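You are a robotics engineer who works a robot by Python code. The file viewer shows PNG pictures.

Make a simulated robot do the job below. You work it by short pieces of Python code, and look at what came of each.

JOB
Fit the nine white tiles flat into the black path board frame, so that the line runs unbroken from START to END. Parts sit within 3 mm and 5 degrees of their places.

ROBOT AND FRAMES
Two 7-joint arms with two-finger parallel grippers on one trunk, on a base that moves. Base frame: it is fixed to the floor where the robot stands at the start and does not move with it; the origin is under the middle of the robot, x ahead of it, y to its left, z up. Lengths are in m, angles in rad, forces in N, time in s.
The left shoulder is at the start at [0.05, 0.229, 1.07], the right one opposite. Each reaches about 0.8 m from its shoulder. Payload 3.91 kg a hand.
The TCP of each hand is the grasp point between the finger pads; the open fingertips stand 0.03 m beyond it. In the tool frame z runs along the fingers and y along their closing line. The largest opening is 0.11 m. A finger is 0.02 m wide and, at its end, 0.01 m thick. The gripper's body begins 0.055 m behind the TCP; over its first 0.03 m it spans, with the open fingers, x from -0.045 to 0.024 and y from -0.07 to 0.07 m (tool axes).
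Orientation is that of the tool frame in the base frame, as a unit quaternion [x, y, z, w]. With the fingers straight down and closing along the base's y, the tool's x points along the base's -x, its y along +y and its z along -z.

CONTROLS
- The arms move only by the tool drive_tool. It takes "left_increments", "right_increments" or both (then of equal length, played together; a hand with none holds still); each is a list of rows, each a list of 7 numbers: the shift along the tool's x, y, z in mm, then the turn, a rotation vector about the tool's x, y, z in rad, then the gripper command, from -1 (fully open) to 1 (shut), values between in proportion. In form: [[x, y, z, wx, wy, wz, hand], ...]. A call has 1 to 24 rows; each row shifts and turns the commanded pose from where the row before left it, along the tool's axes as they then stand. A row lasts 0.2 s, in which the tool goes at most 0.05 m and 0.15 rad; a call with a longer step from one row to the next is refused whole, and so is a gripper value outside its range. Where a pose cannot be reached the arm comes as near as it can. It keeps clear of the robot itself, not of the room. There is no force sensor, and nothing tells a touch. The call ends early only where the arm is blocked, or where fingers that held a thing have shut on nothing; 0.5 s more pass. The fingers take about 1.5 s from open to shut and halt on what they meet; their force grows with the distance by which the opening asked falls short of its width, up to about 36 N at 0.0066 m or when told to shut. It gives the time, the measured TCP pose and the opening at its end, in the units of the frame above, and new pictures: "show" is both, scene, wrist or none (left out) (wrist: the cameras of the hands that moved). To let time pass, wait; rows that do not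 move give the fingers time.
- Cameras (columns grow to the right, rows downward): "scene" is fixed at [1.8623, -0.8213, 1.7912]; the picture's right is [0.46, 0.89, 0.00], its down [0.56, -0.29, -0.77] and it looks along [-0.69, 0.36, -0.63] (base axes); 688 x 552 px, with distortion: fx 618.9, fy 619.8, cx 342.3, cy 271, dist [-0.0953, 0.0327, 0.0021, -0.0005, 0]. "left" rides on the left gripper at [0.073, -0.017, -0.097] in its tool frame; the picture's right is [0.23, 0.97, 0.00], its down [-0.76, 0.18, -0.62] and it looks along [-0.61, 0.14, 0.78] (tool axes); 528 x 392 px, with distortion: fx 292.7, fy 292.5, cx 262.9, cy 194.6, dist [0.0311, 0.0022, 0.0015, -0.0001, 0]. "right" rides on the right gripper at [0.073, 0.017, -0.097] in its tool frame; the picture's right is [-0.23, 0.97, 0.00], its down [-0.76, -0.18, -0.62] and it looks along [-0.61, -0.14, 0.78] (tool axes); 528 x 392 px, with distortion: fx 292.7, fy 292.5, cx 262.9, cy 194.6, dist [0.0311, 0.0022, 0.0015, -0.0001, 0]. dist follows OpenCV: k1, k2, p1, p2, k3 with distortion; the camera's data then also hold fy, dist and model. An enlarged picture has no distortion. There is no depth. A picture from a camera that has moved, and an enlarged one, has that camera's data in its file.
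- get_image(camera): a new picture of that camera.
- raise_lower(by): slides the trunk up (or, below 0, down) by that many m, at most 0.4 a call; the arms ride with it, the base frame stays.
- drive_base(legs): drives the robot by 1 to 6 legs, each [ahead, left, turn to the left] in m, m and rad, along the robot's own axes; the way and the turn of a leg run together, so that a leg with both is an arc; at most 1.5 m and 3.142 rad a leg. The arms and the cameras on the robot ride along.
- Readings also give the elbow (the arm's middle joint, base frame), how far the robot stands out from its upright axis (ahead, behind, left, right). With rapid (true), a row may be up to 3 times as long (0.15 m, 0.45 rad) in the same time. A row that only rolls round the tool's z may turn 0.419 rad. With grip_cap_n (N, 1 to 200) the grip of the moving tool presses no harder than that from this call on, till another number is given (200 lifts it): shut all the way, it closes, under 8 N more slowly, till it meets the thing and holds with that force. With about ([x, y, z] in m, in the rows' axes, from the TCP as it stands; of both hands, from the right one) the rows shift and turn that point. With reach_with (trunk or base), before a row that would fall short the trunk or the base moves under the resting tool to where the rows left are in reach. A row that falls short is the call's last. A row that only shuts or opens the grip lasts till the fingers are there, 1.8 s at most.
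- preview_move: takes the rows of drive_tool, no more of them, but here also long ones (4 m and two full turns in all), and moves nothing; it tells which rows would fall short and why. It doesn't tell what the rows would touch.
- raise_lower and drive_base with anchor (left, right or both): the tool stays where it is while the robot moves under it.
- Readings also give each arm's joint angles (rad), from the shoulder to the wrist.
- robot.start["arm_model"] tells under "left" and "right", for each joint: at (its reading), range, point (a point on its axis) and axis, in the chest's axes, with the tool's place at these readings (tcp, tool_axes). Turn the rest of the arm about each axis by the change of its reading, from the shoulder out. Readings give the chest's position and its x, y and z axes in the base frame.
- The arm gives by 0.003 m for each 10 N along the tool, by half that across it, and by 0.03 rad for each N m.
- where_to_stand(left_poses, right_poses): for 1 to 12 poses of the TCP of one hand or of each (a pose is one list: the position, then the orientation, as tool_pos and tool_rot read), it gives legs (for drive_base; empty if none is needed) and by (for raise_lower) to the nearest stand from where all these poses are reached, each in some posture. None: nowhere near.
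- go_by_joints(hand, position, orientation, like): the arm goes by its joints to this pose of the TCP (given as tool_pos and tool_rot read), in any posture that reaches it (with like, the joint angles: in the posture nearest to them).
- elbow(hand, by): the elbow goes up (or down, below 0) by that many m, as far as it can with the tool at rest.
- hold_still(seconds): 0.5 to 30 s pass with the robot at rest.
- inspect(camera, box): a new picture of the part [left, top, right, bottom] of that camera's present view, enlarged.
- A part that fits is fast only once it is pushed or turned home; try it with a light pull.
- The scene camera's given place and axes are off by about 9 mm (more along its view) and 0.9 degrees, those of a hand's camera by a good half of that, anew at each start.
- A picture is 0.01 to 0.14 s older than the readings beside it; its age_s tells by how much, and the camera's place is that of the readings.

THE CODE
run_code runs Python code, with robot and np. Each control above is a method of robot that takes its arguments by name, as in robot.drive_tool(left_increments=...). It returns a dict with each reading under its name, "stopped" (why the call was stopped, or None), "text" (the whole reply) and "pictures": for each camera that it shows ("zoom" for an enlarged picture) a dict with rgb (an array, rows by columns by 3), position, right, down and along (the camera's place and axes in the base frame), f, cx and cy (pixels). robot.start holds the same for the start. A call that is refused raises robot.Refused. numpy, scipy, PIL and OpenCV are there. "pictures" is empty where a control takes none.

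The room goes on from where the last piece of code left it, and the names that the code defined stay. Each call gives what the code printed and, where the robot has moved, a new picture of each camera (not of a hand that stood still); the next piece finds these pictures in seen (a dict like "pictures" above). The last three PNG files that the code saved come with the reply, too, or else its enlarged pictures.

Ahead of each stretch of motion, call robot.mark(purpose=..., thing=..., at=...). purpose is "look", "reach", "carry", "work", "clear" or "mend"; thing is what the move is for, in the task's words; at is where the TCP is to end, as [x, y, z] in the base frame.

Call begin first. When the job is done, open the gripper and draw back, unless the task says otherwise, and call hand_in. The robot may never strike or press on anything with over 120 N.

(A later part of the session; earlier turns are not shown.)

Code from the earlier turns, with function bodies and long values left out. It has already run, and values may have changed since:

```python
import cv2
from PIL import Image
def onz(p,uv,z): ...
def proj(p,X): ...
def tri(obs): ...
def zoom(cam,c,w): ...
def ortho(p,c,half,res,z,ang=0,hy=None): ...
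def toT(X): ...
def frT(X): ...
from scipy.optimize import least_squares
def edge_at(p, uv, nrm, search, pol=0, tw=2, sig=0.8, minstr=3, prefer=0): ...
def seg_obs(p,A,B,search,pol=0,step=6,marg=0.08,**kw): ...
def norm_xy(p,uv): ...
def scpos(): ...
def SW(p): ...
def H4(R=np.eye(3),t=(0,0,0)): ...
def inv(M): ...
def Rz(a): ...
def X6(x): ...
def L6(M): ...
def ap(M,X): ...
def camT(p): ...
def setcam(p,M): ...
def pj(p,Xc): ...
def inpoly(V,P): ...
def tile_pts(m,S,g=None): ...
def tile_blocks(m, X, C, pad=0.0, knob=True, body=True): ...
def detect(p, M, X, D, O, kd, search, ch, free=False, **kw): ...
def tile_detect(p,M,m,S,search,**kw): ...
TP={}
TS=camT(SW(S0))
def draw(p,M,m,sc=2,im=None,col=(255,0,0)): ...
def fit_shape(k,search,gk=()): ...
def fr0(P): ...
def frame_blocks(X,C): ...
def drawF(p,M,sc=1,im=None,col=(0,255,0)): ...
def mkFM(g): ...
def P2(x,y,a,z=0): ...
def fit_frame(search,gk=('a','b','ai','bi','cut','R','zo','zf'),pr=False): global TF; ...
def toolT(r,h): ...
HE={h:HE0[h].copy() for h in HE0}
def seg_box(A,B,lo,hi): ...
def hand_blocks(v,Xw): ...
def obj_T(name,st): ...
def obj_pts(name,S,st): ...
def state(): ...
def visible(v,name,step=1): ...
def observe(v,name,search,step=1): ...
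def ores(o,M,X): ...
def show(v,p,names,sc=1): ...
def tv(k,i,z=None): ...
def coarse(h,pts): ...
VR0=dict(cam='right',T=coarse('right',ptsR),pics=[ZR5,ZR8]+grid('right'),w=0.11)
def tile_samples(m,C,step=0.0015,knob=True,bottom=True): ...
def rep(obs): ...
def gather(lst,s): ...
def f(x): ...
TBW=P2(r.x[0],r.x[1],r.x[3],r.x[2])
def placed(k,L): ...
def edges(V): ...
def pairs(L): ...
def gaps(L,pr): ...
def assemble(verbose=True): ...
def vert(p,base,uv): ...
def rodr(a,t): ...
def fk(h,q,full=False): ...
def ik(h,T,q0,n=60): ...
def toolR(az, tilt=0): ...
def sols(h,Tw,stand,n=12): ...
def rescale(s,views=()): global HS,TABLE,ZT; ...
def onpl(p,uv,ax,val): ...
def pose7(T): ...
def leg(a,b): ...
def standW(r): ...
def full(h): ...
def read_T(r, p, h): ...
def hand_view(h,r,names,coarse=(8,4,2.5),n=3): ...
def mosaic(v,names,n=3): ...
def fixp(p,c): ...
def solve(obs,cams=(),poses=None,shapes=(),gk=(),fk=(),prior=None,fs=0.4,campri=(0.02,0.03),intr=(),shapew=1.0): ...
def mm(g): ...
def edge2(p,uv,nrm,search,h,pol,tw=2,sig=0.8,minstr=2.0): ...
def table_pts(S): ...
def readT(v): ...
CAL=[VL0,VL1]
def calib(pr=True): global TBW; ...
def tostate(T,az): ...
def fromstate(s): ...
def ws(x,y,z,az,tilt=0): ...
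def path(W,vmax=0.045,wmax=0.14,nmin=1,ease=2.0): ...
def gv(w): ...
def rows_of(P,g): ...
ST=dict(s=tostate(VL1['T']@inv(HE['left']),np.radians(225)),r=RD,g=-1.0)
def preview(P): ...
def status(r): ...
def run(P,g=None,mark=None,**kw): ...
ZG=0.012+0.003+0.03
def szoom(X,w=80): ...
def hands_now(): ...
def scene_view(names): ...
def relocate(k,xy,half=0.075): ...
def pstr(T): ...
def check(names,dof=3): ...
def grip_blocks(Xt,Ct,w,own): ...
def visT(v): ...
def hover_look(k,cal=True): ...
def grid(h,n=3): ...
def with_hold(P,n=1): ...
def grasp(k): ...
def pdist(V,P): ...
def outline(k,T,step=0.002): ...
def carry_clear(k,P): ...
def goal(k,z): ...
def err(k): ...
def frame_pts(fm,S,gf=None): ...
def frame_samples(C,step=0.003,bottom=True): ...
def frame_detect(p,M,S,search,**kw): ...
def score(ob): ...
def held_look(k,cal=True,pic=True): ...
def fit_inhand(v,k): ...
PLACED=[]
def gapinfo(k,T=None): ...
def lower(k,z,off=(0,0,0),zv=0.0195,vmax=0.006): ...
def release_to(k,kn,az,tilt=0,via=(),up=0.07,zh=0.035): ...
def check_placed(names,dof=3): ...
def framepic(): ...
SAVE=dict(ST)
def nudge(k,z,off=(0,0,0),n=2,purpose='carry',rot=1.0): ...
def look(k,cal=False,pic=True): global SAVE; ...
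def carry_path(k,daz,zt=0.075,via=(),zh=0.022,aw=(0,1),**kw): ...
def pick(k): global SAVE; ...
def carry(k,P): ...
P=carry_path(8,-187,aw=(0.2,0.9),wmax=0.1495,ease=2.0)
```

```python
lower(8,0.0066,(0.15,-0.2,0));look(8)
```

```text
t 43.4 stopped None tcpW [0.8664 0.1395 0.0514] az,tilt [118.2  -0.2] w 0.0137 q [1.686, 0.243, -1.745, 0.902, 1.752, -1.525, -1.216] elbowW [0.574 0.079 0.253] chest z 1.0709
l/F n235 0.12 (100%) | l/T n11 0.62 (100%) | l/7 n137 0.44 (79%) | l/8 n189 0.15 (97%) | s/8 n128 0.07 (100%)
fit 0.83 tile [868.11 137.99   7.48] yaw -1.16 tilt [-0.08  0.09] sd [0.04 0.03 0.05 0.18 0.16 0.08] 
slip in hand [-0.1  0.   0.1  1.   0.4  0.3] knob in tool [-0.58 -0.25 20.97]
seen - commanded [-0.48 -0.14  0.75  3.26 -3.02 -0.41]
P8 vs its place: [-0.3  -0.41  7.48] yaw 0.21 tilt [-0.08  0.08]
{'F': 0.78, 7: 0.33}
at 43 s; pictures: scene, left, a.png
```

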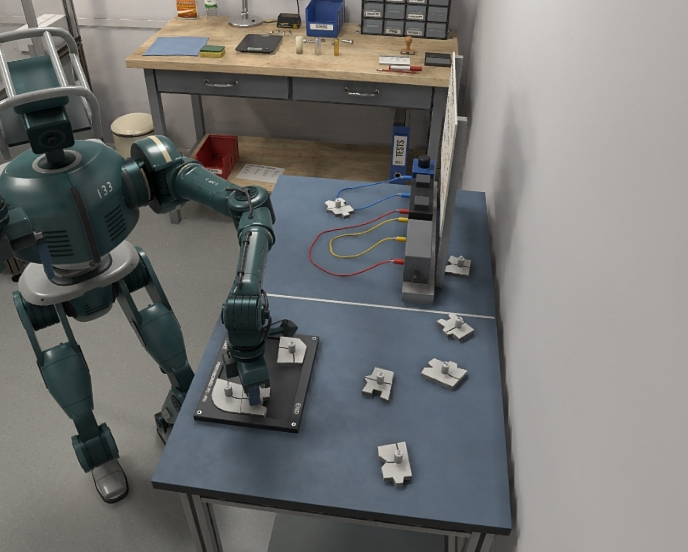

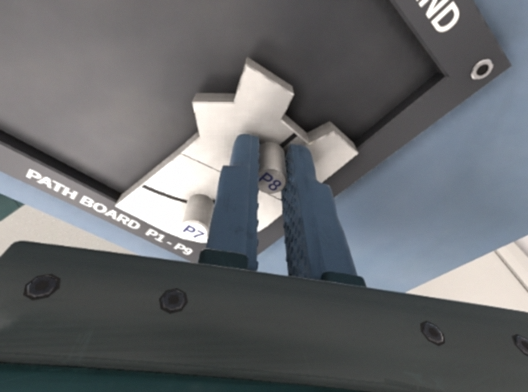

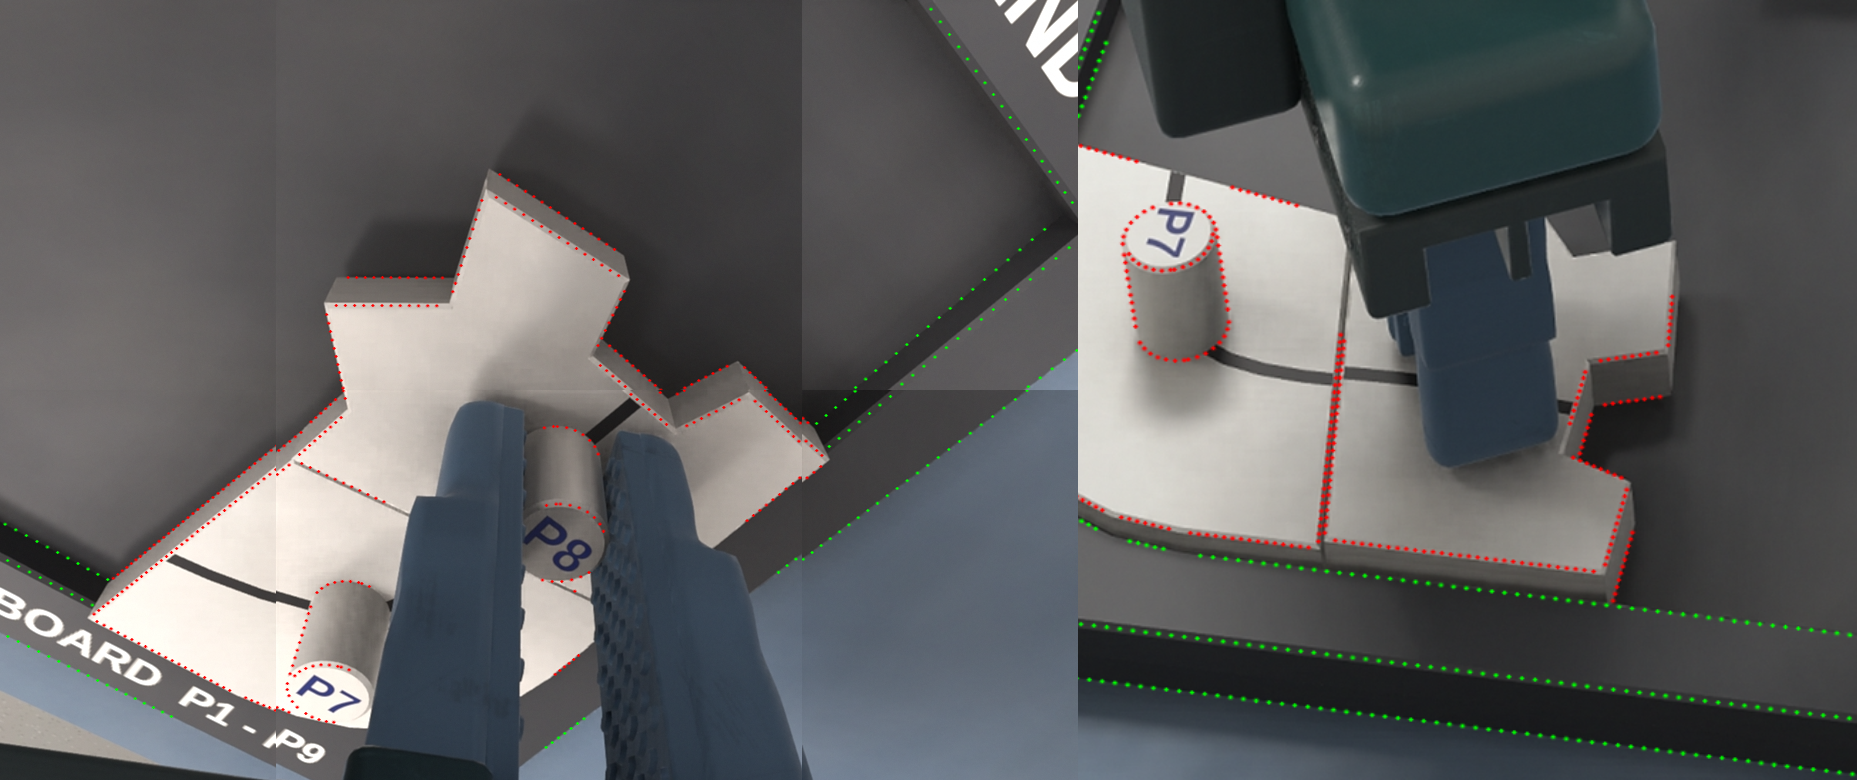

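```python
nudge(8,0.006,(0.45,-0.45,-0.05));look(8,pic=False);framepic()
```

```text
nudge [ 0.82 -0.12 -1.48 -4.47  1.99  0.57]
t 44.1 stopped None tcpW [0.8685 0.1381 0.0511] az,tilt [117.6   0.1] w 0.0137 q [1.686, 0.243, -1.747, 0.909, 1.745, -1.522, -1.218] elbowW [0.572 0.079 0.25 ] chest z 1.0709
l/F n230 0.10 (100%) | l/T n11 0.38 (100%) | l/7 n149 0.42 (72%) | l/8 n190 0.14 (96%) | s/8 n126 0.09 (100%)
fit 0.82 tile [868.23 138.07   6.26] yaw -1.33 tilt [-0.07 -0.06] sd [0.04 0.03 0.05 0.18 0.16 0.08] 
slip in hand [-0.   0.   0.1  0.  -0.7  0.4] knob in tool [-0.54 -0.27 20.92]
seen - commanded [-0.64  0.06  0.21  1.05  0.58 -0.97]
P8 vs its place: [-0.18 -0.33  6.26] yaw 0.04 tilt [-0.07 -0.06]
{'F': 0.71, 7: 0.5}
at 44 s; pictures: scene, f.png
```

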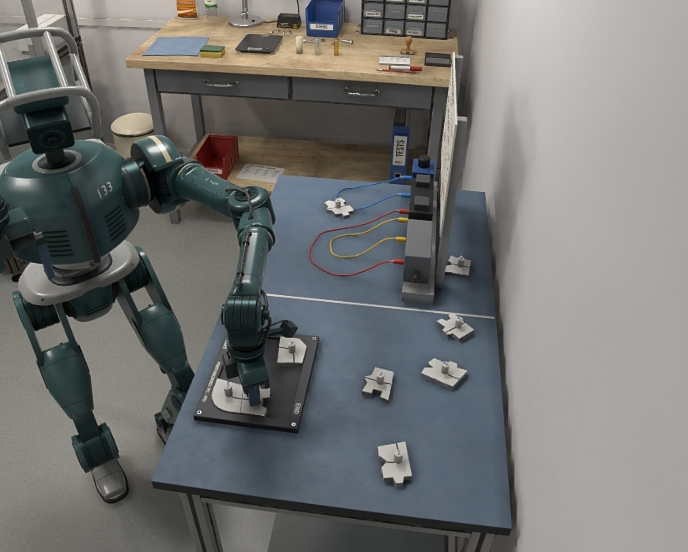

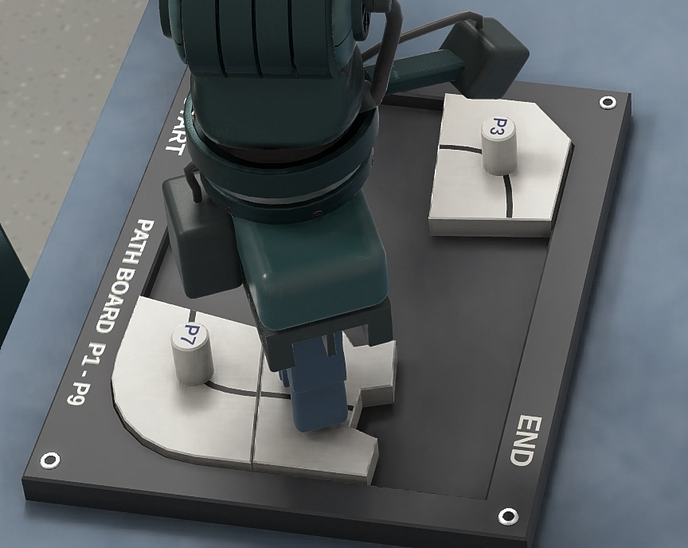

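```python
release_to(8,5,125,up=0.085);check_placed([8,7]);v=hover_look(5);framepic()
```

```text
19 every row is in reach
t 44.6 stopped None tcpW [0.8685 0.1381 0.0511] az,tilt [117.6   0.2] w 0.0287 q [1.686, 0.243, -1.747, 0.909, 1.745, -1.522, -1.218] elbowW [0.572 0.079 0.25 ] chest z 1.0709
t 48.8 stopped None tcpW [0.1711 0.2034 0.0831] az,tilt [124.5   0.2] w 0.0417 q [1.52, 2.129, -1.391, 1.648, 1.602, -1.707, -2.229] elbowW [ 0.098 -0.083  0.23 ] chest z 1.0709
s/8 n263 0.11 (96%) | s/7 n224 0.16 (97%)
P8 vs its place: [-0.34 -0.39  6.  ] yaw -0.27 tilt [0. 0.]
   gaps {'F': 0.75, 7: 0.42}
P7 vs its place: [ 0.14 -0.5   6.  ] yaw 0.15 tilt [0. 0.]
   gaps {'F': -0.09, 8: 0.42}
l/T n3 0.03 (100%) | l/5 n303 0.11 (93%)
s/5 n298 0.07 (96%) | l/5 n301 0.11 (94%)
tile moved [ 0.2 -0.2  0.   0.   0.  -6.1] sd [0.26 0.31 0.1  0.17 0.15 0.11]
seen - commanded [ 3.   0.8  3.4 -7.4  1.6  2.9] HE [ 0.072  -0.0206 -0.0924] TBW [ 0.3304 -0.2158  0.8501 -0.6189]
at 49 s; pictures: scene, left, f.png
```

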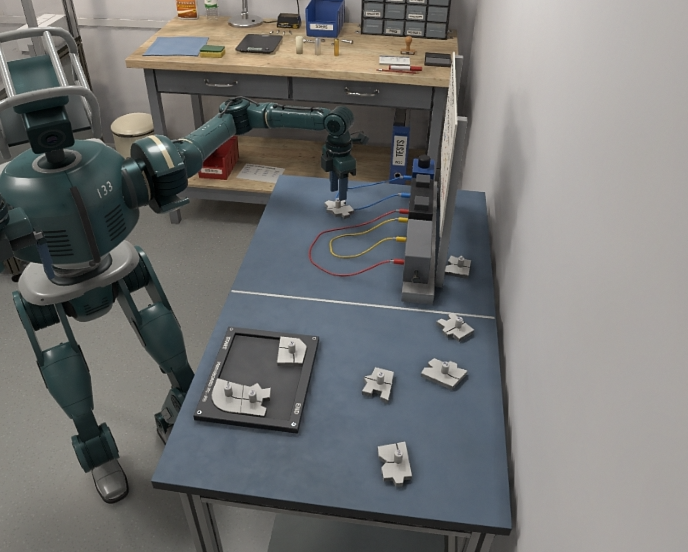

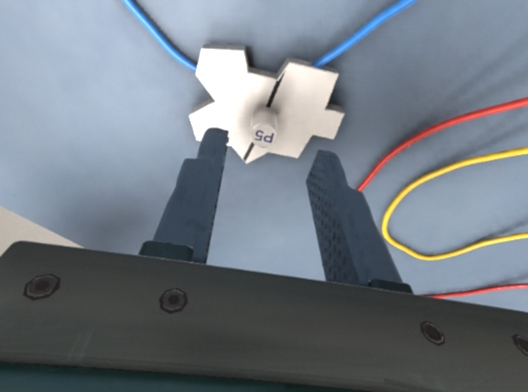

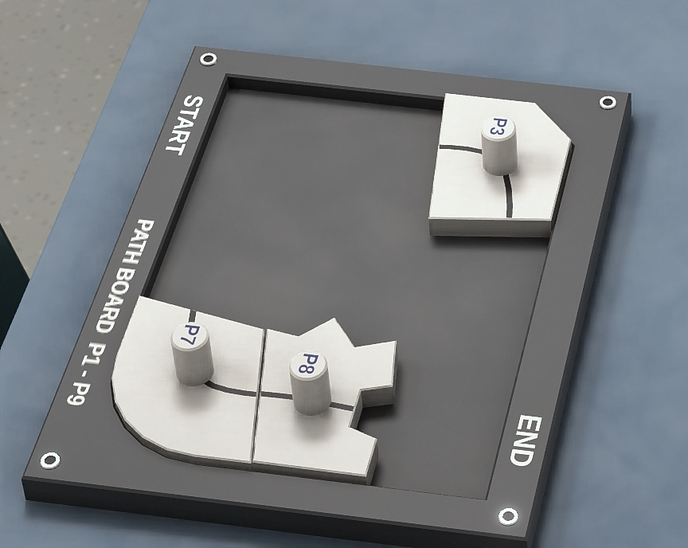

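```python
pick(5)
a=ST['s'].copy();a[2]+=0.04
run(path([ST['s'],a],vmax=0.015),1.0,('carry','tile P5',(goal(5,0.006)@inv(ST['inh']))[:3,3]))
p=szoom([0.17,0.24,0.03],130);Image.fromarray(p['rgb']).save('a.png')
```

```text
t 51.5 stopped None tcpW [0.1678 0.2054 0.0432] az,tilt [124.7   0.1] w 0.0138 q [1.527, 2.145, -1.513, 1.653, 1.599, -1.587, -2.241] elbowW [ 0.099 -0.091  0.227] chest z 1.0709
l/5 n220 0.12 (96%) | s/5 n221 0.06 (99%)
fit 0.9 tile [170.42 203.46   0.33] yaw -145.87 tilt [-0.16 -0.1 ] sd [1.22 0.61 0.88 0.19 0.17 0.19] 
slip in hand [ 0.1 -0.1  0.3 -1.  -1.3  3.2] knob in tool [ 0.09 -0.05 20.72]
seen - commanded [ 0.82  0.38  0.05  0.39 -1.22 -4.6 ]
t 52.8 stopped None tcpW [0.1676 0.2035 0.0836] az,tilt [124.5   0.1] w 0.0138 q [1.499, 2.138, -1.381, 1.639, 1.62, -1.695, -2.243] elbowW [ 0.1   -0.089  0.234] chest z 1.0709
at 53 s; pictures: scene, left, a.png
```

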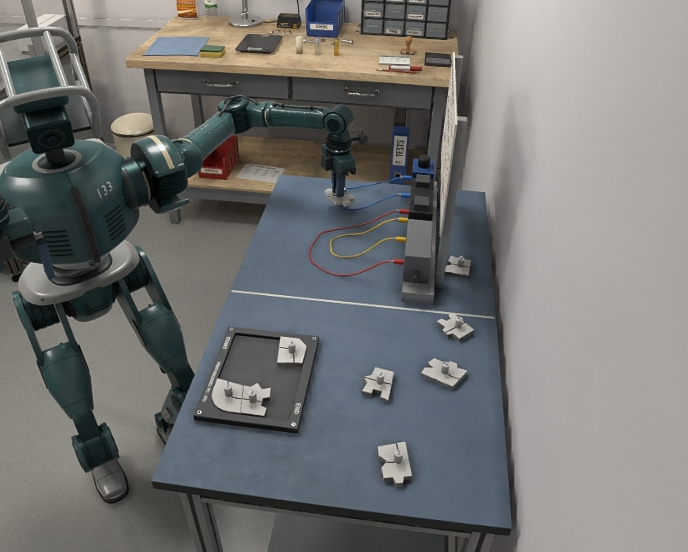

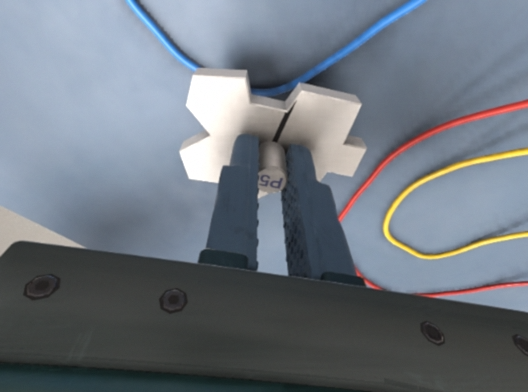

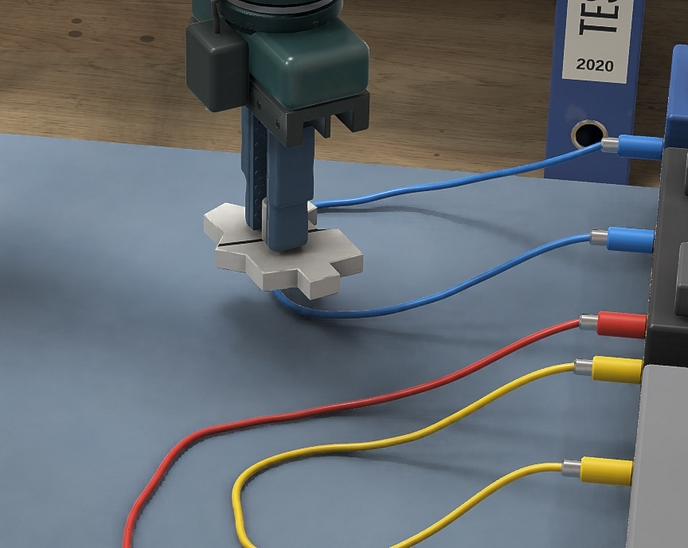

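```python
def carry_path(k,daz,zt=0.085,via=(),zh=0.024,aw=(0,1),z0=None,**kw):
    s0=ST['s'];s1=tostate(goal(k,zh)@inv(ST['inh']),s0[3]+np.radians(daz));a=s0.copy();a[2]+=zt if z0 is None else z0;b=s1.copy();b[2]+=zt-zh
    a[3]=s0[3]+aw[0]*(s1[3]-s0[3]);b[3]=s0[3]+aw[1]*(s1[3]-s0[3])
    P=path([s0,a,*via,b,s1],**{**dict(vmax=0.04,ease=2.5),**kw});print('rows',len(P)-1,'az',np.degrees(s1[3]).round(1),'knob clearance',carry_clear(k,P));ST['pv']=preview(P);print(ST['pv']);return P
P=carry_path(5,145,zt=0.105,z0=0.04,aw=(0.1,0.95),vmax=0.045,ease=2.2);carry(5,P)
```

```text
rows 21 az 269.5 knob clearance (np.float64(0.0224), 3)
every row is in reach
t 57.5 stopped None tcpW [0.7916 0.1439 0.0651] az,tilt [269.5   0.2] w 0.0138 q [1.539, 0.525, -1.393, 1.302, 1.503, -1.726, 1.548] elbowW [0.498 0.12  0.209] chest z 1.0659
l/F n386 0.11 (94%) | l/3 n126 0.10 (92%) | l/7 n74 0.09 (98%) | l/8 n201 0.29 (93%) | l/5 n221 0.15 (98%) | s/5 n220 0.09 (98%)
fit 0.93 tile [791.34 143.66  21.04] yaw -0.96 tilt [0.33 0.02] sd [0.03 0.02 0.04 0.12 0.1  0.06] 
slip in hand [-0.   0.   0.  -0.5  0.6  0.5] knob in tool [ 0.06 -0.06 20.69]
seen - commanded [-3.12  3.19 -2.96 -1.17  0.07 -5.35]
P5 vs its place: [-3.45  3.19 21.04] yaw -0.03 tilt [0.33 0.02]
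{'F': 37.11, 3: -2.29, 8: 0.21}
at 57 s; pictures: scene, left, a.png
```

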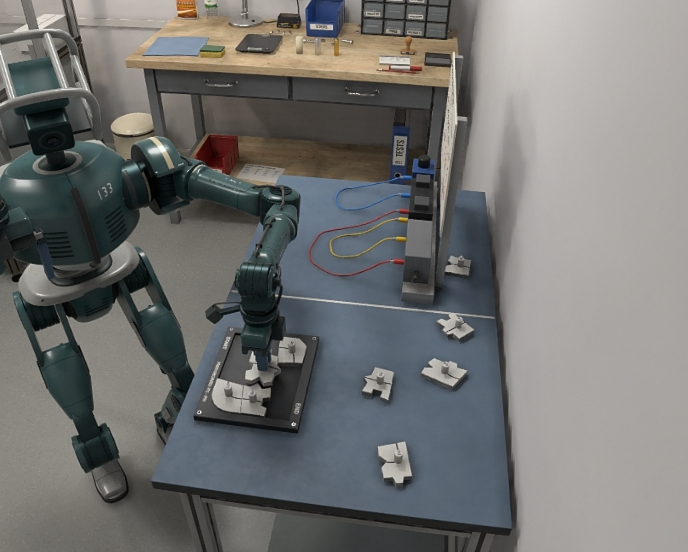

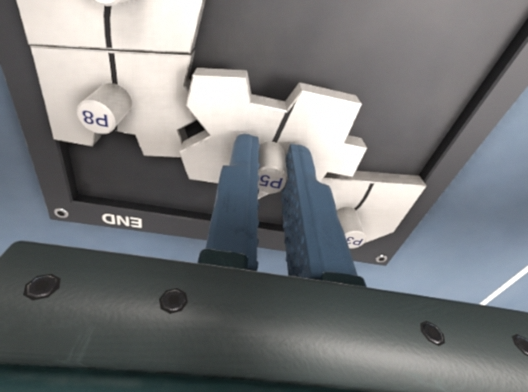

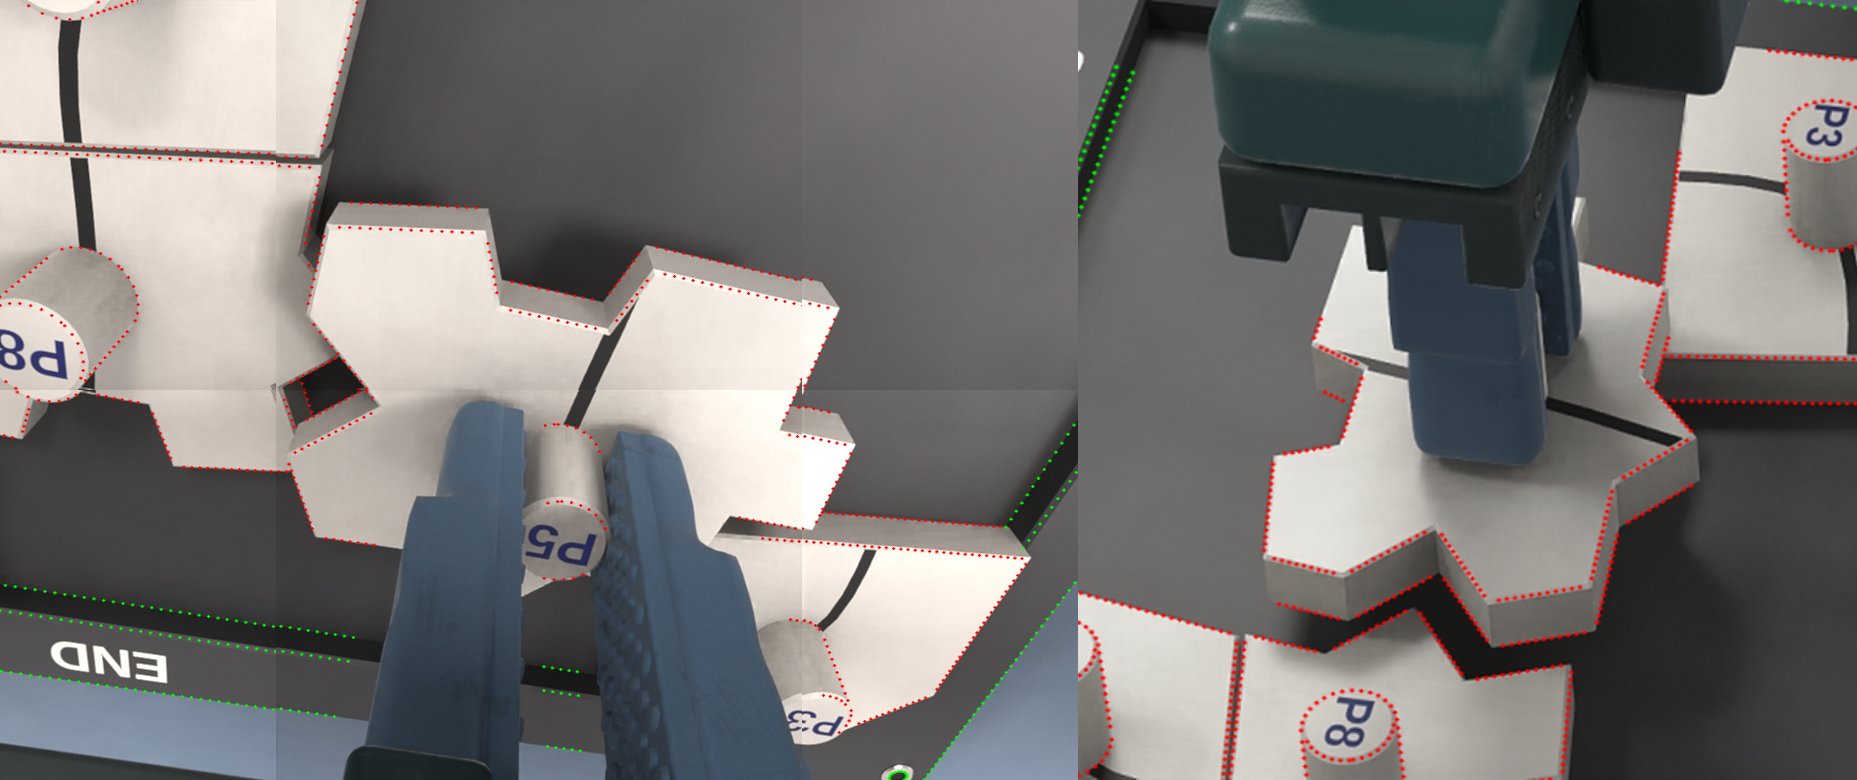

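```python
def fit_scale():
    RT_=[readT(v) for v in CAL[1:]]
    def f(x):
        M=TBW@P2(x[0],x[1],x[3],x[2]);r=[]
        for v,A in zip(CAL[1:],RT_):
            T=v['T'].copy();T[:3,3]*=1+x[4];r.append(L6(inv(A)@M@T@inv(HE['left']))/np.repeat([0.0008,0.0015],3))
        return np.concatenate(r)
    r=least_squares(f,np.zeros(5),x_scale=1e-3);print('scale',r.x[4],np.sqrt(np.diag(np.linalg.inv(r.jac.T@r.jac)))[4],r.fun.std());return 1+r.x[4]
sc=fit_scale();rescale(sc,CAL+[VR0]);calib()
ST['s']=tostate(visT(ST['v']),ST['s'][3]);ST['inh']=inv(visT(ST['v']))@TP[5];err(5)
def lower(k,z,off=(0,0,0),zv=0.0205,vmax=0.005):
    s0=ST['s'];s1=tostate(goal(k,z)@P2(off[0]*1e-3,off[1]*1e-3,np.radians(off[2]))@inv(ST['inh']),s0[3]);a=s1.copy();a[2]+=min(zv,TP[k][2,3])-z
    A=np.linspace(s0,a,1+max(1,int(np.ceil(np.linalg.norm((a-s0)[:3])/0.003))))
    run(np.vstack([A,path([a,s1],vmax=vmax)[1:]]),1.0,('carry','tile P%d'%k))
LOG=[];_run=run
ST['c']=fromstate(ST['s']);ST['nc']=1
def run(P,g=None,mark=None,**kw):
    try: r=_run(P,g,mark,**kw)
    except RuntimeError:
        ST['c']=fromstate(ST['s']);ST['nc']=1;raise
    ST['c']=ST['c']@inv(fromstate(P[0]))@fromstate(P[-1]);M=inv(TBW)@toolT(r,'left');ST['nc']+=1
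    d=L6(inv(ST['c'])@M);LOG.append(d);ST['c']=ST['c']@X6(d*max(0.15,1/ST['nc']));return r
lower(5,0.0068,(-0.6,-0.35,0));look(5)
```

```text
scale 0.0034919983730548484 0.0010979230644833052 0.6038564289739692
TBW [ 0.3285 -0.2152  0.8494  0.      0.     -0.6185] HE [ 0.072  -0.0206 -0.0924] [-0.002   0.0026  0.0031] sd [0.3 0.7 0.6 1.  0.2 0.3 0.6 0.5 0.8 1. ]
[ 0.7 -0.5  0.2 -0.  -0.7  0.2]
[ 0.1  0.3 -0.3  0.9  0.9 -0.4]
[ 0.5  0.1  0.3 -1.2 -0.5 -0.6]
[ 0.2 -0.2 -0.5  1.8 -1.3 -0.5]
P5 vs its place: [-3.46  3.2  21.12] yaw -0.03 tilt [0.33 0.02]
t 59.2 stopped None tcpW [0.7964 0.1393 0.051 ] az,tilt [270.  -0.] w 0.0138 q [1.501, 0.522, -1.396, 1.314, 1.475, -1.689, 1.567] elbowW [0.5   0.122 0.206] chest z 1.0723
l/F n263 0.11 (96%) | l/3 n115 0.15 (99%) | l/7 n103 0.17 (86%) | l/8 n183 1.31 (36%) | l/5 n205 0.13 (96%) | s/5 n180 0.16 (100%)
fit 0.88 tile [797.9  140.19   6.15] yaw -0.58 tilt [-0.19 -0.01] sd [0.03 0.03 0.04 0.13 0.11 0.06] 
slip in hand [-0.   0.  -0.   0.6 -0.6 -0.1] knob in tool [-0.14  0.02 21.19]
seen - commanded [ 0.91 -0.39 -0.61  6.14  0.31  2.73]
P5 vs its place: [ 0.4  -0.71  6.15] yaw 0.34 tilt [-0.19 -0.02]
{'F': 41.18, 3: 1.69, 7: 0.46, 8: -0.49}
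at 59 s; pictures: scene, left, a.png
```

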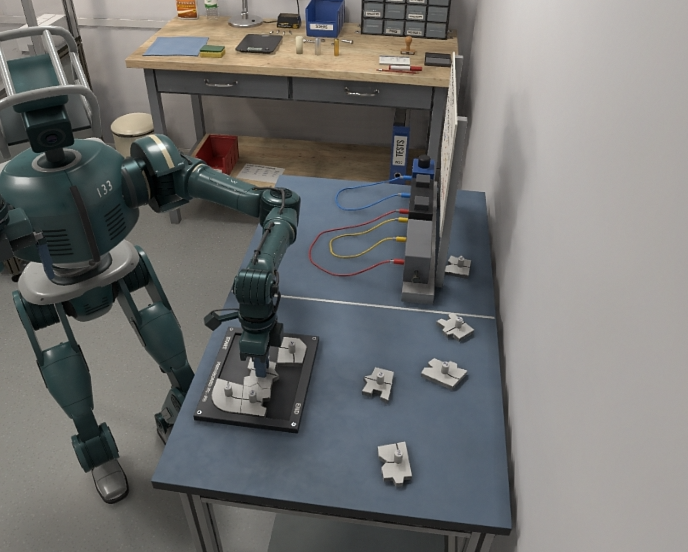

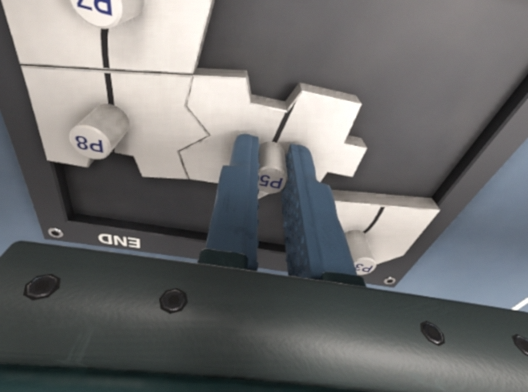

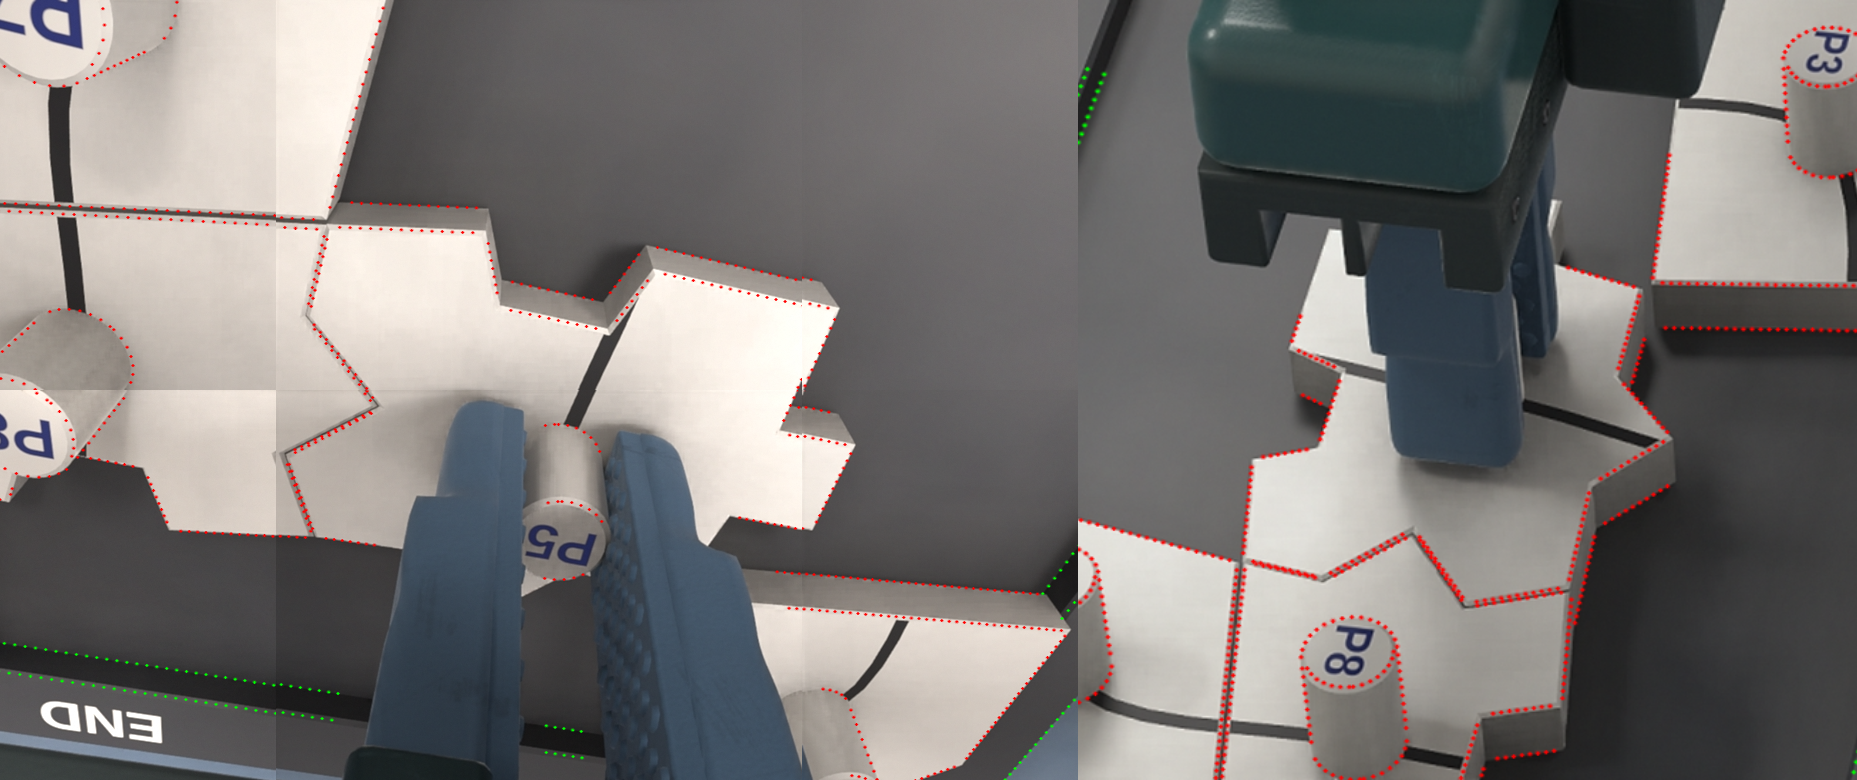

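```python
nudge(5,0.0063,(0.35,0.0,0));look(5,pic=False);check_placed([8,7]);framepic()
```

```text
nudge [ 0.11  0.72  0.15 -6.    0.27 -3.36]
t 59.8 stopped None tcpW [0.7972 0.1412 0.0514] az,tilt [269.4   0. ] w 0.0138 q [1.503, 0.517, -1.398, 1.302, 1.477, -1.696, 1.553] elbowW [0.502 0.119 0.209] chest z 1.0724
l/F n264 0.12 (96%) | l/3 n126 0.14 (99%) | l/7 n97 0.17 (85%) | l/8 n188 1.40 (34%) | l/5 n215 0.18 (95%) | s/5 n179 0.16 (100%)
fit 0.91 tile [797.57 141.05   6.33] yaw -1.02 tilt [0.25 0.07] sd [0.03 0.03 0.04 0.13 0.11 0.06] 
slip in hand [ 0.  -0.   0.  -0.3  0.7  0. ] knob in tool [-0.13 -0.02 21.16]
seen - commanded [-0.15  0.21  0.   -1.55  1.01 -3.68]
P5 vs its place: [0.05 0.15 6.33] yaw -0.09 tilt [0.25 0.08]
{'F': 40.36, 3: 1.03, 7: 1.19, 8: -0.04}
s/8 n263 0.13 (97%) | s/7 n225 0.13 (96%)
P8 vs its place: [ 0.04 -0.32  6.02] yaw 0.10 tilt [0. 0.]
   gaps {'F': 0.46, 7: 0.59}
P7 vs its place: [ 0.15 -0.49  6.02] yaw 0.16 tilt [0. 0.]
   gaps {'F': -0.08, 8: 0.59}
at 60 s; pictures: scene, f.png
```

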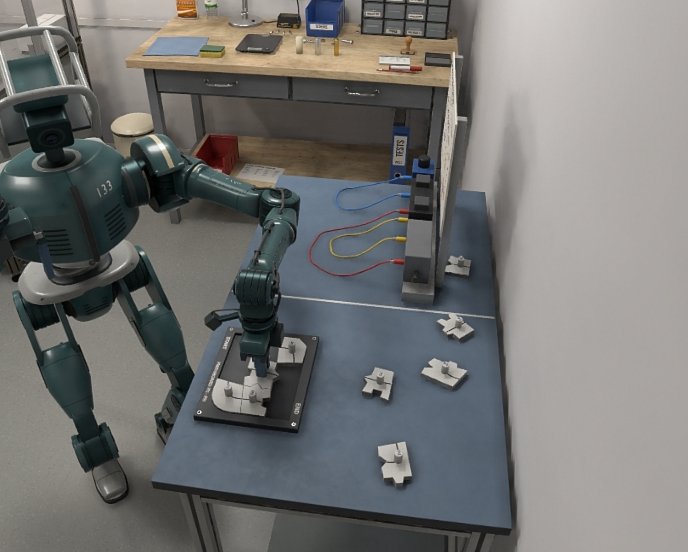

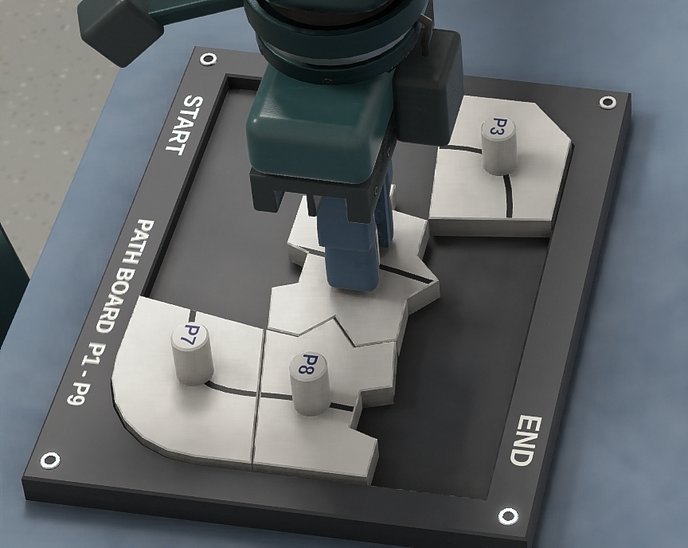

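```python
ZB2=robot.inspect(camera='scene',box=[0,210,260,430])['pictures']['zoom']
pb2=setcam(ZB2,TS);im=cv2.resize(ZB2['rgb'],None,fx=2,fy=2,interpolation=cv2.INTER_CUBIC)
sW=standW(ST['r']);print(sW);C=P2(*sW,-0.8494)
for X in [(-0.04,0.2,0.76),(-0.04,-0.2,0.76),(0,0,0.85),(0.15,0.2,0.43),(0.15,-0.2,0.43),(0,0,0),(0.15,-0.15,0)]:
    u=proj(pb2,ap(C,[X]))[0]*2;cv2.circle(im,tuple(u.astype(int)),4,(255,0,0),-1);cv2.putText(im,str(X),tuple((u+5).astype(int)),0,0.5,(255,255,0),1)
for vv_ in(-0.25,-0.2,-0.15):
    for z,col in((-0.02,(0,255,0)),(-0.08,(255,128,0))):
        u=(proj(pb2,[(0.25,vv_,z),(0.6,vv_,z)])*2).astype(int);cv2.line(im,tuple(u[0]),tuple(u[1]),col,1);cv2.putText(im,str(vv_),tuple(u[0]),0,0.5,col,1)
Image.fromarray(im).save('a.png')
def stand_for(S,h): return np.r_[np.array(S)-Rz(h)[:2,:2]@[0.05,0.229],h]
q0=ST['r']['left_joint angles']
for h in(30,45):
    sB=stand_for((0.585,-0.005),np.radians(h));C=P2(*sB,0.221);print(h,sB)
    for k,azp,azq in((4,250,237),(9,260,216),(6,230,163),(2,160,171)):
        for T in(fromstate(ws(*TP[k][:2,3],ZG,azp)),fromstate(ws(*goal(k,0)[:2,3],ZG+0.006,azq)),fromstate(ws(*goal(k,0)[:2,3],ZG+0.06,azq))):
            q,e,m,ps=ik('left',inv(C)@T,q0);print(k,q.round(2),round(e,4),round(m,2),ap(C,ps[3]).round(2))
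    for u in(0.405,0.5):
        q,e,m,ps=ik('left',inv(C)@fromstate(ws(u,0.56,0.038,184,68)),q0);print(1,q.round(2),round(e,4),round(m,2),ap(C,ps[3]).round(2))
```

```text
[ 0.5243 -0.3717  0.7825]
30 [ 0.6562 -0.2283  0.5236]
4 [ 1.65  0.76 -1.69  0.88  1.66 -1.56  0.82] 0.0 0.45 [0.69 0.29 0.24]
4 [ 1.66  1.32 -1.59  2.26  1.63 -1.61  1.41] 0.0 0.25 [0.52 0.3  0.23]
4 [ 1.92  1.3  -1.68  2.23  1.79 -1.69  1.41] 0.0 0.28 [0.52 0.3  0.25]
9 [ 1.34  1.57 -1.29  1.13  1.55 -1.61  0.43] 0.0 0.39 [0.45 0.27 0.22]
9 [ 1.77  1.07 -1.73  2.04  1.66 -1.53  1.07] 0.0 0.47 [0.6  0.3  0.25]
9 [ 1.97  1.05 -1.8   2.02  1.8  -1.59  1.05] 0.0 0.41 [0.59 0.3  0.28]
6 [ 1.6   1.33 -1.56  1.17  1.56 -1.61  0.19] 0.0 0.4 [0.52 0.3  0.22]
6 [ 1.8   1.07 -1.72  2.5   1.68 -1.52  0.6 ] 0.0 0.01 [0.59 0.3  0.26]
6 [ 2.01  1.06 -1.7   2.46  1.9  -1.57  0.56] 0.0 0.05 [0.59 0.3  0.29]
2 [ 1.56  1.41 -1.52  1.72  1.58 -1.62 -0.56] 0.0 0.39 [0.5  0.29 0.22]
2 [ 1.48  1.5  -1.38  2.51  1.66 -1.63  0.42] 0.036 0.0 [0.47 0.28 0.22]
2 [ 1.76  1.46 -1.39  2.51  1.89 -1.75  0.44] 0.0174 0.0 [0.48 0.29 0.23]
1 [ 1.34  1.36 -1.79  0.68  0.83 -1.8  -1.12] 0.0 0.21 [0.51 0.29 0.2 ]
1 [ 1.45  1.15 -1.98  0.59  0.96 -1.88 -1.06] 0.0 0.12 [0.57 0.3  0.2 ]
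45 [ 0.7116 -0.2023  0.7854]
4 [ 1.65  0.49 -1.71  0.88  1.69 -1.54  0.81] 0.0 0.47 [0.69 0.29 0.24]
4 [ 1.78  1.06 -1.73  2.26  1.67 -1.52  1.41] 0.0 0.25 [0.52 0.3  0.25]
4 [ 1.99  1.04 -1.76  2.23  1.84 -1.58  1.38] 0.0 0.28 [0.52 0.29 0.29]
9 [ 1.6   1.31 -1.57  1.13  1.56 -1.61  0.43] 0.0 0.4 [0.45 0.27 0.22]
9 [ 1.8   0.8  -1.77  2.04  1.7  -1.47  1.07] 0.0 0.47 [0.6  0.3  0.27]
9 [ 1.97  0.79 -1.79  2.02  1.85 -1.51  1.03] 0.0 0.5 [0.59 0.29 0.31]
6 [ 1.67  1.07 -1.69  1.17  1.63 -1.56  0.19] 0.0 0.44 [0.52 0.3  0.24]
6 [ 1.85  0.8  -1.75  2.5   1.7  -1.43  0.59] 0.0 0.01 [0.59 0.3  0.28]
6 [ 2.02  0.81 -1.68  2.46  1.93 -1.47  0.53] 0.0 0.05 [0.58 0.29 0.32]
2 [ 1.7   1.14 -1.7   1.72  1.62 -1.56 -0.56] 0.0 0.45 [0.49 0.29 0.24]
2 [ 1.73  1.24 -1.64  2.51  1.67 -1.57  0.41] 0.0367 0.0 [0.47 0.28 0.24]
2 [ 1.98  1.22 -1.63  2.51  1.92 -1.63  0.4 ] 0.0181 0.0 [0.47 0.28 0.27]
1 [ 1.46  1.1  -1.91  0.68  0.82 -1.8  -1.12] 0.0 0.21 [0.51 0.29 0.2 ]
1 [ 1.5   0.89 -2.03  0.59  0.97 -1.88 -1.06] 0.0 0.12 [0.57 0.3  0.2 ]
at 60 s; pictures: a.png
```

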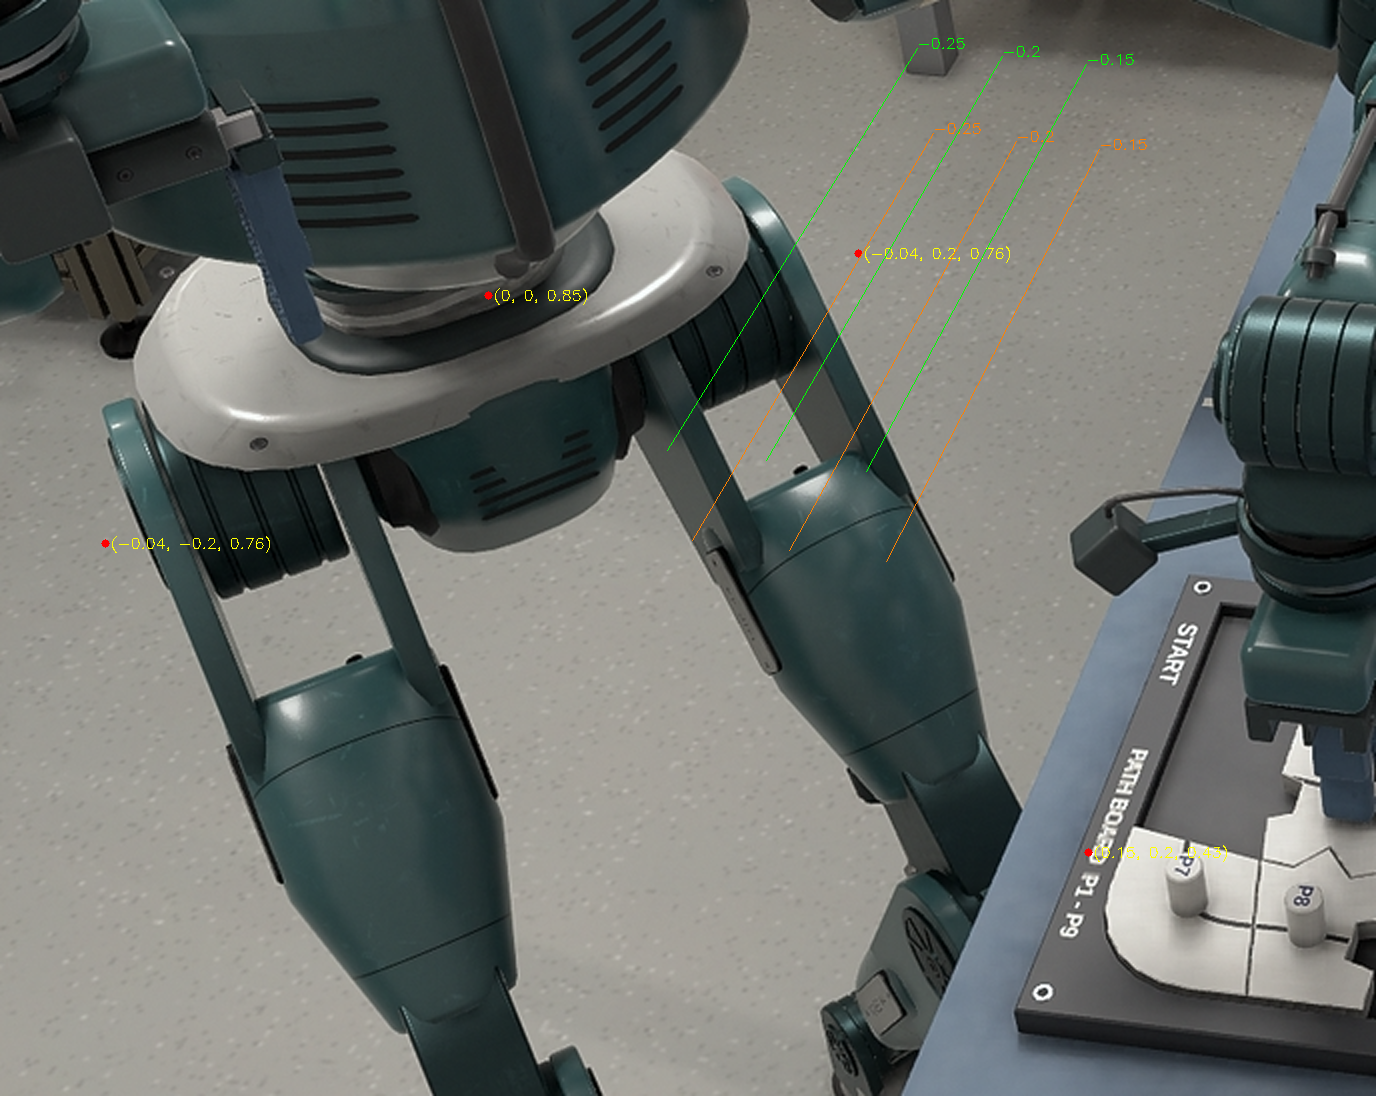

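```python
def gpose(k,az,tilt=0,dz=0):
    t=np.radians(tilt);h=0.0152+0.01*(np.cos(t)+abs(np.sin(t)));R=toolR(np.radians(az),t)
    return ws(*(np.r_[TP[k][:2,3],h+dz]-0.02*R[:,2]),az,tilt)
def cstate(): return tostate(ST['c'],ST['s'][3])
def let_go(k):
    s0=ST['s'];a2=s0.copy();a2[2]+=0.03
    run(np.array([s0,s0]),gv(0.028),('clear','tile P%d'%k,a2[:3]))
    if k not in PLACED: PLACED.append(k)
    T=TP[k];TP[k]=P2(T[0,3],T[1,3],np.arctan2(T[1,0],T[0,0]),0.00605)
sA=standW(ST['r']);sB=stand_for((0.578,-0.005),sA[2]);dS=sB-sA;print(sA,sB)
s0=ST['s'];a=s0.copy();a[2]+=0.08;e=ws(TP[4][0,3]-dS[0],TP[4][1,3]-dS[1]-0.01,0.135,250)
P=path([s0,a,e]);t=preview(P);print(t);assert t.startswith('every')
let_go(5)
run(P,[gv(0.028)]*2+[gv(0.042)]*(len(P)-3),('reach','tile P4',gpose(4,250)[:3]))
def after_base(r):
    ST['r']=r;print(r['stopped'],standW(r));ST['c']=inv(TBW)@toolT(r,'left');ST['nc']=1;ST['s']=tostate(ST['c'],ST['s'][3]);status(r)
r=robot.drive_base(legs=[leg(sA,sB)]);after_base(r)
check_placed([5,8,7,3]);v=hover_look(4);framepic()
```

```text
[ 0.5243 -0.3717  0.7825] [ 0.704  -0.2026  0.7825]
every row is in reach
t 60.4 stopped None tcpW [0.797  0.1412 0.0514] az,tilt [269.4   0. ] w 0.0279 q [1.503, 0.517, -1.398, 1.304, 1.477, -1.696, 1.553] elbowW [0.502 0.119 0.209] chest z 1.0724
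t 62.1 stopped None tcpW [0.7795 0.2434 0.1343] az,tilt [249.9   0.1] w 0.0418 q [1.663, 0.449, -1.356, 0.834, 1.461, -1.817, 0.82] elbowW [0.519 0.112 0.252] chest z 1.0724
None [ 0.7048 -0.2034  0.7795]
t 64.2 stopped None tcpW [0.9618 0.4126 0.1341] az,tilt [249.9  -0.2] w 0.0418 q [1.663, 0.449, -1.358, 0.836, 1.457, -1.815, 0.822] elbowW [0.7   0.279 0.254] chest z 1.0728
s/5 n303 0.13 (96%) | s/8 n264 0.17 (95%) | s/7 n226 0.19 (95%) | s/3 n258 0.16 (96%)
P5 vs its place: [0.21 0.22 6.05] yaw -0.15 tilt [0. 0.]
   gaps {'F': 40.28, 3: 1.34, 7: 1.17, 8: -0.06}
P8 vs its place: [ 0.02 -0.4   6.02] yaw 0.19 tilt [0. 0.]
   gaps {'F': 0.47, 7: 0.58, 5: -0.06}
P7 vs its place: [ 0.12 -0.52  6.02] yaw 0.16 tilt [0. 0.]
   gaps {'F': -0.11, 8: 0.58, 5: 1.17}
P3 vs its place: [-0.57  0.21  6.02] yaw 0.07 tilt [0. 0.]
   gaps {'F': -0.09, 5: 1.3}
l/T n39 1.01 (48%) | l/2 n35 0.21 (100%) | l/4 n268 0.09 (92%) | l/6 n102 0.07 (100%)
s/4 n298 0.10 (92%) | l/4 n268 0.09 (92%)
tile moved [0. 0. 0. 0. 0. 0.] sd [0.14 0.19 0.11 0.09 0.05 0.03]
seen - commanded [-0.1 -1.1  1.1 -0.1 -1.6 -0. ] HE [ 0.0721 -0.0206 -0.0924] TBW [ 0.3284 -0.2153  0.8494 -0.6184]
at 64 s; pictures: scene, right, left, f.png
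```

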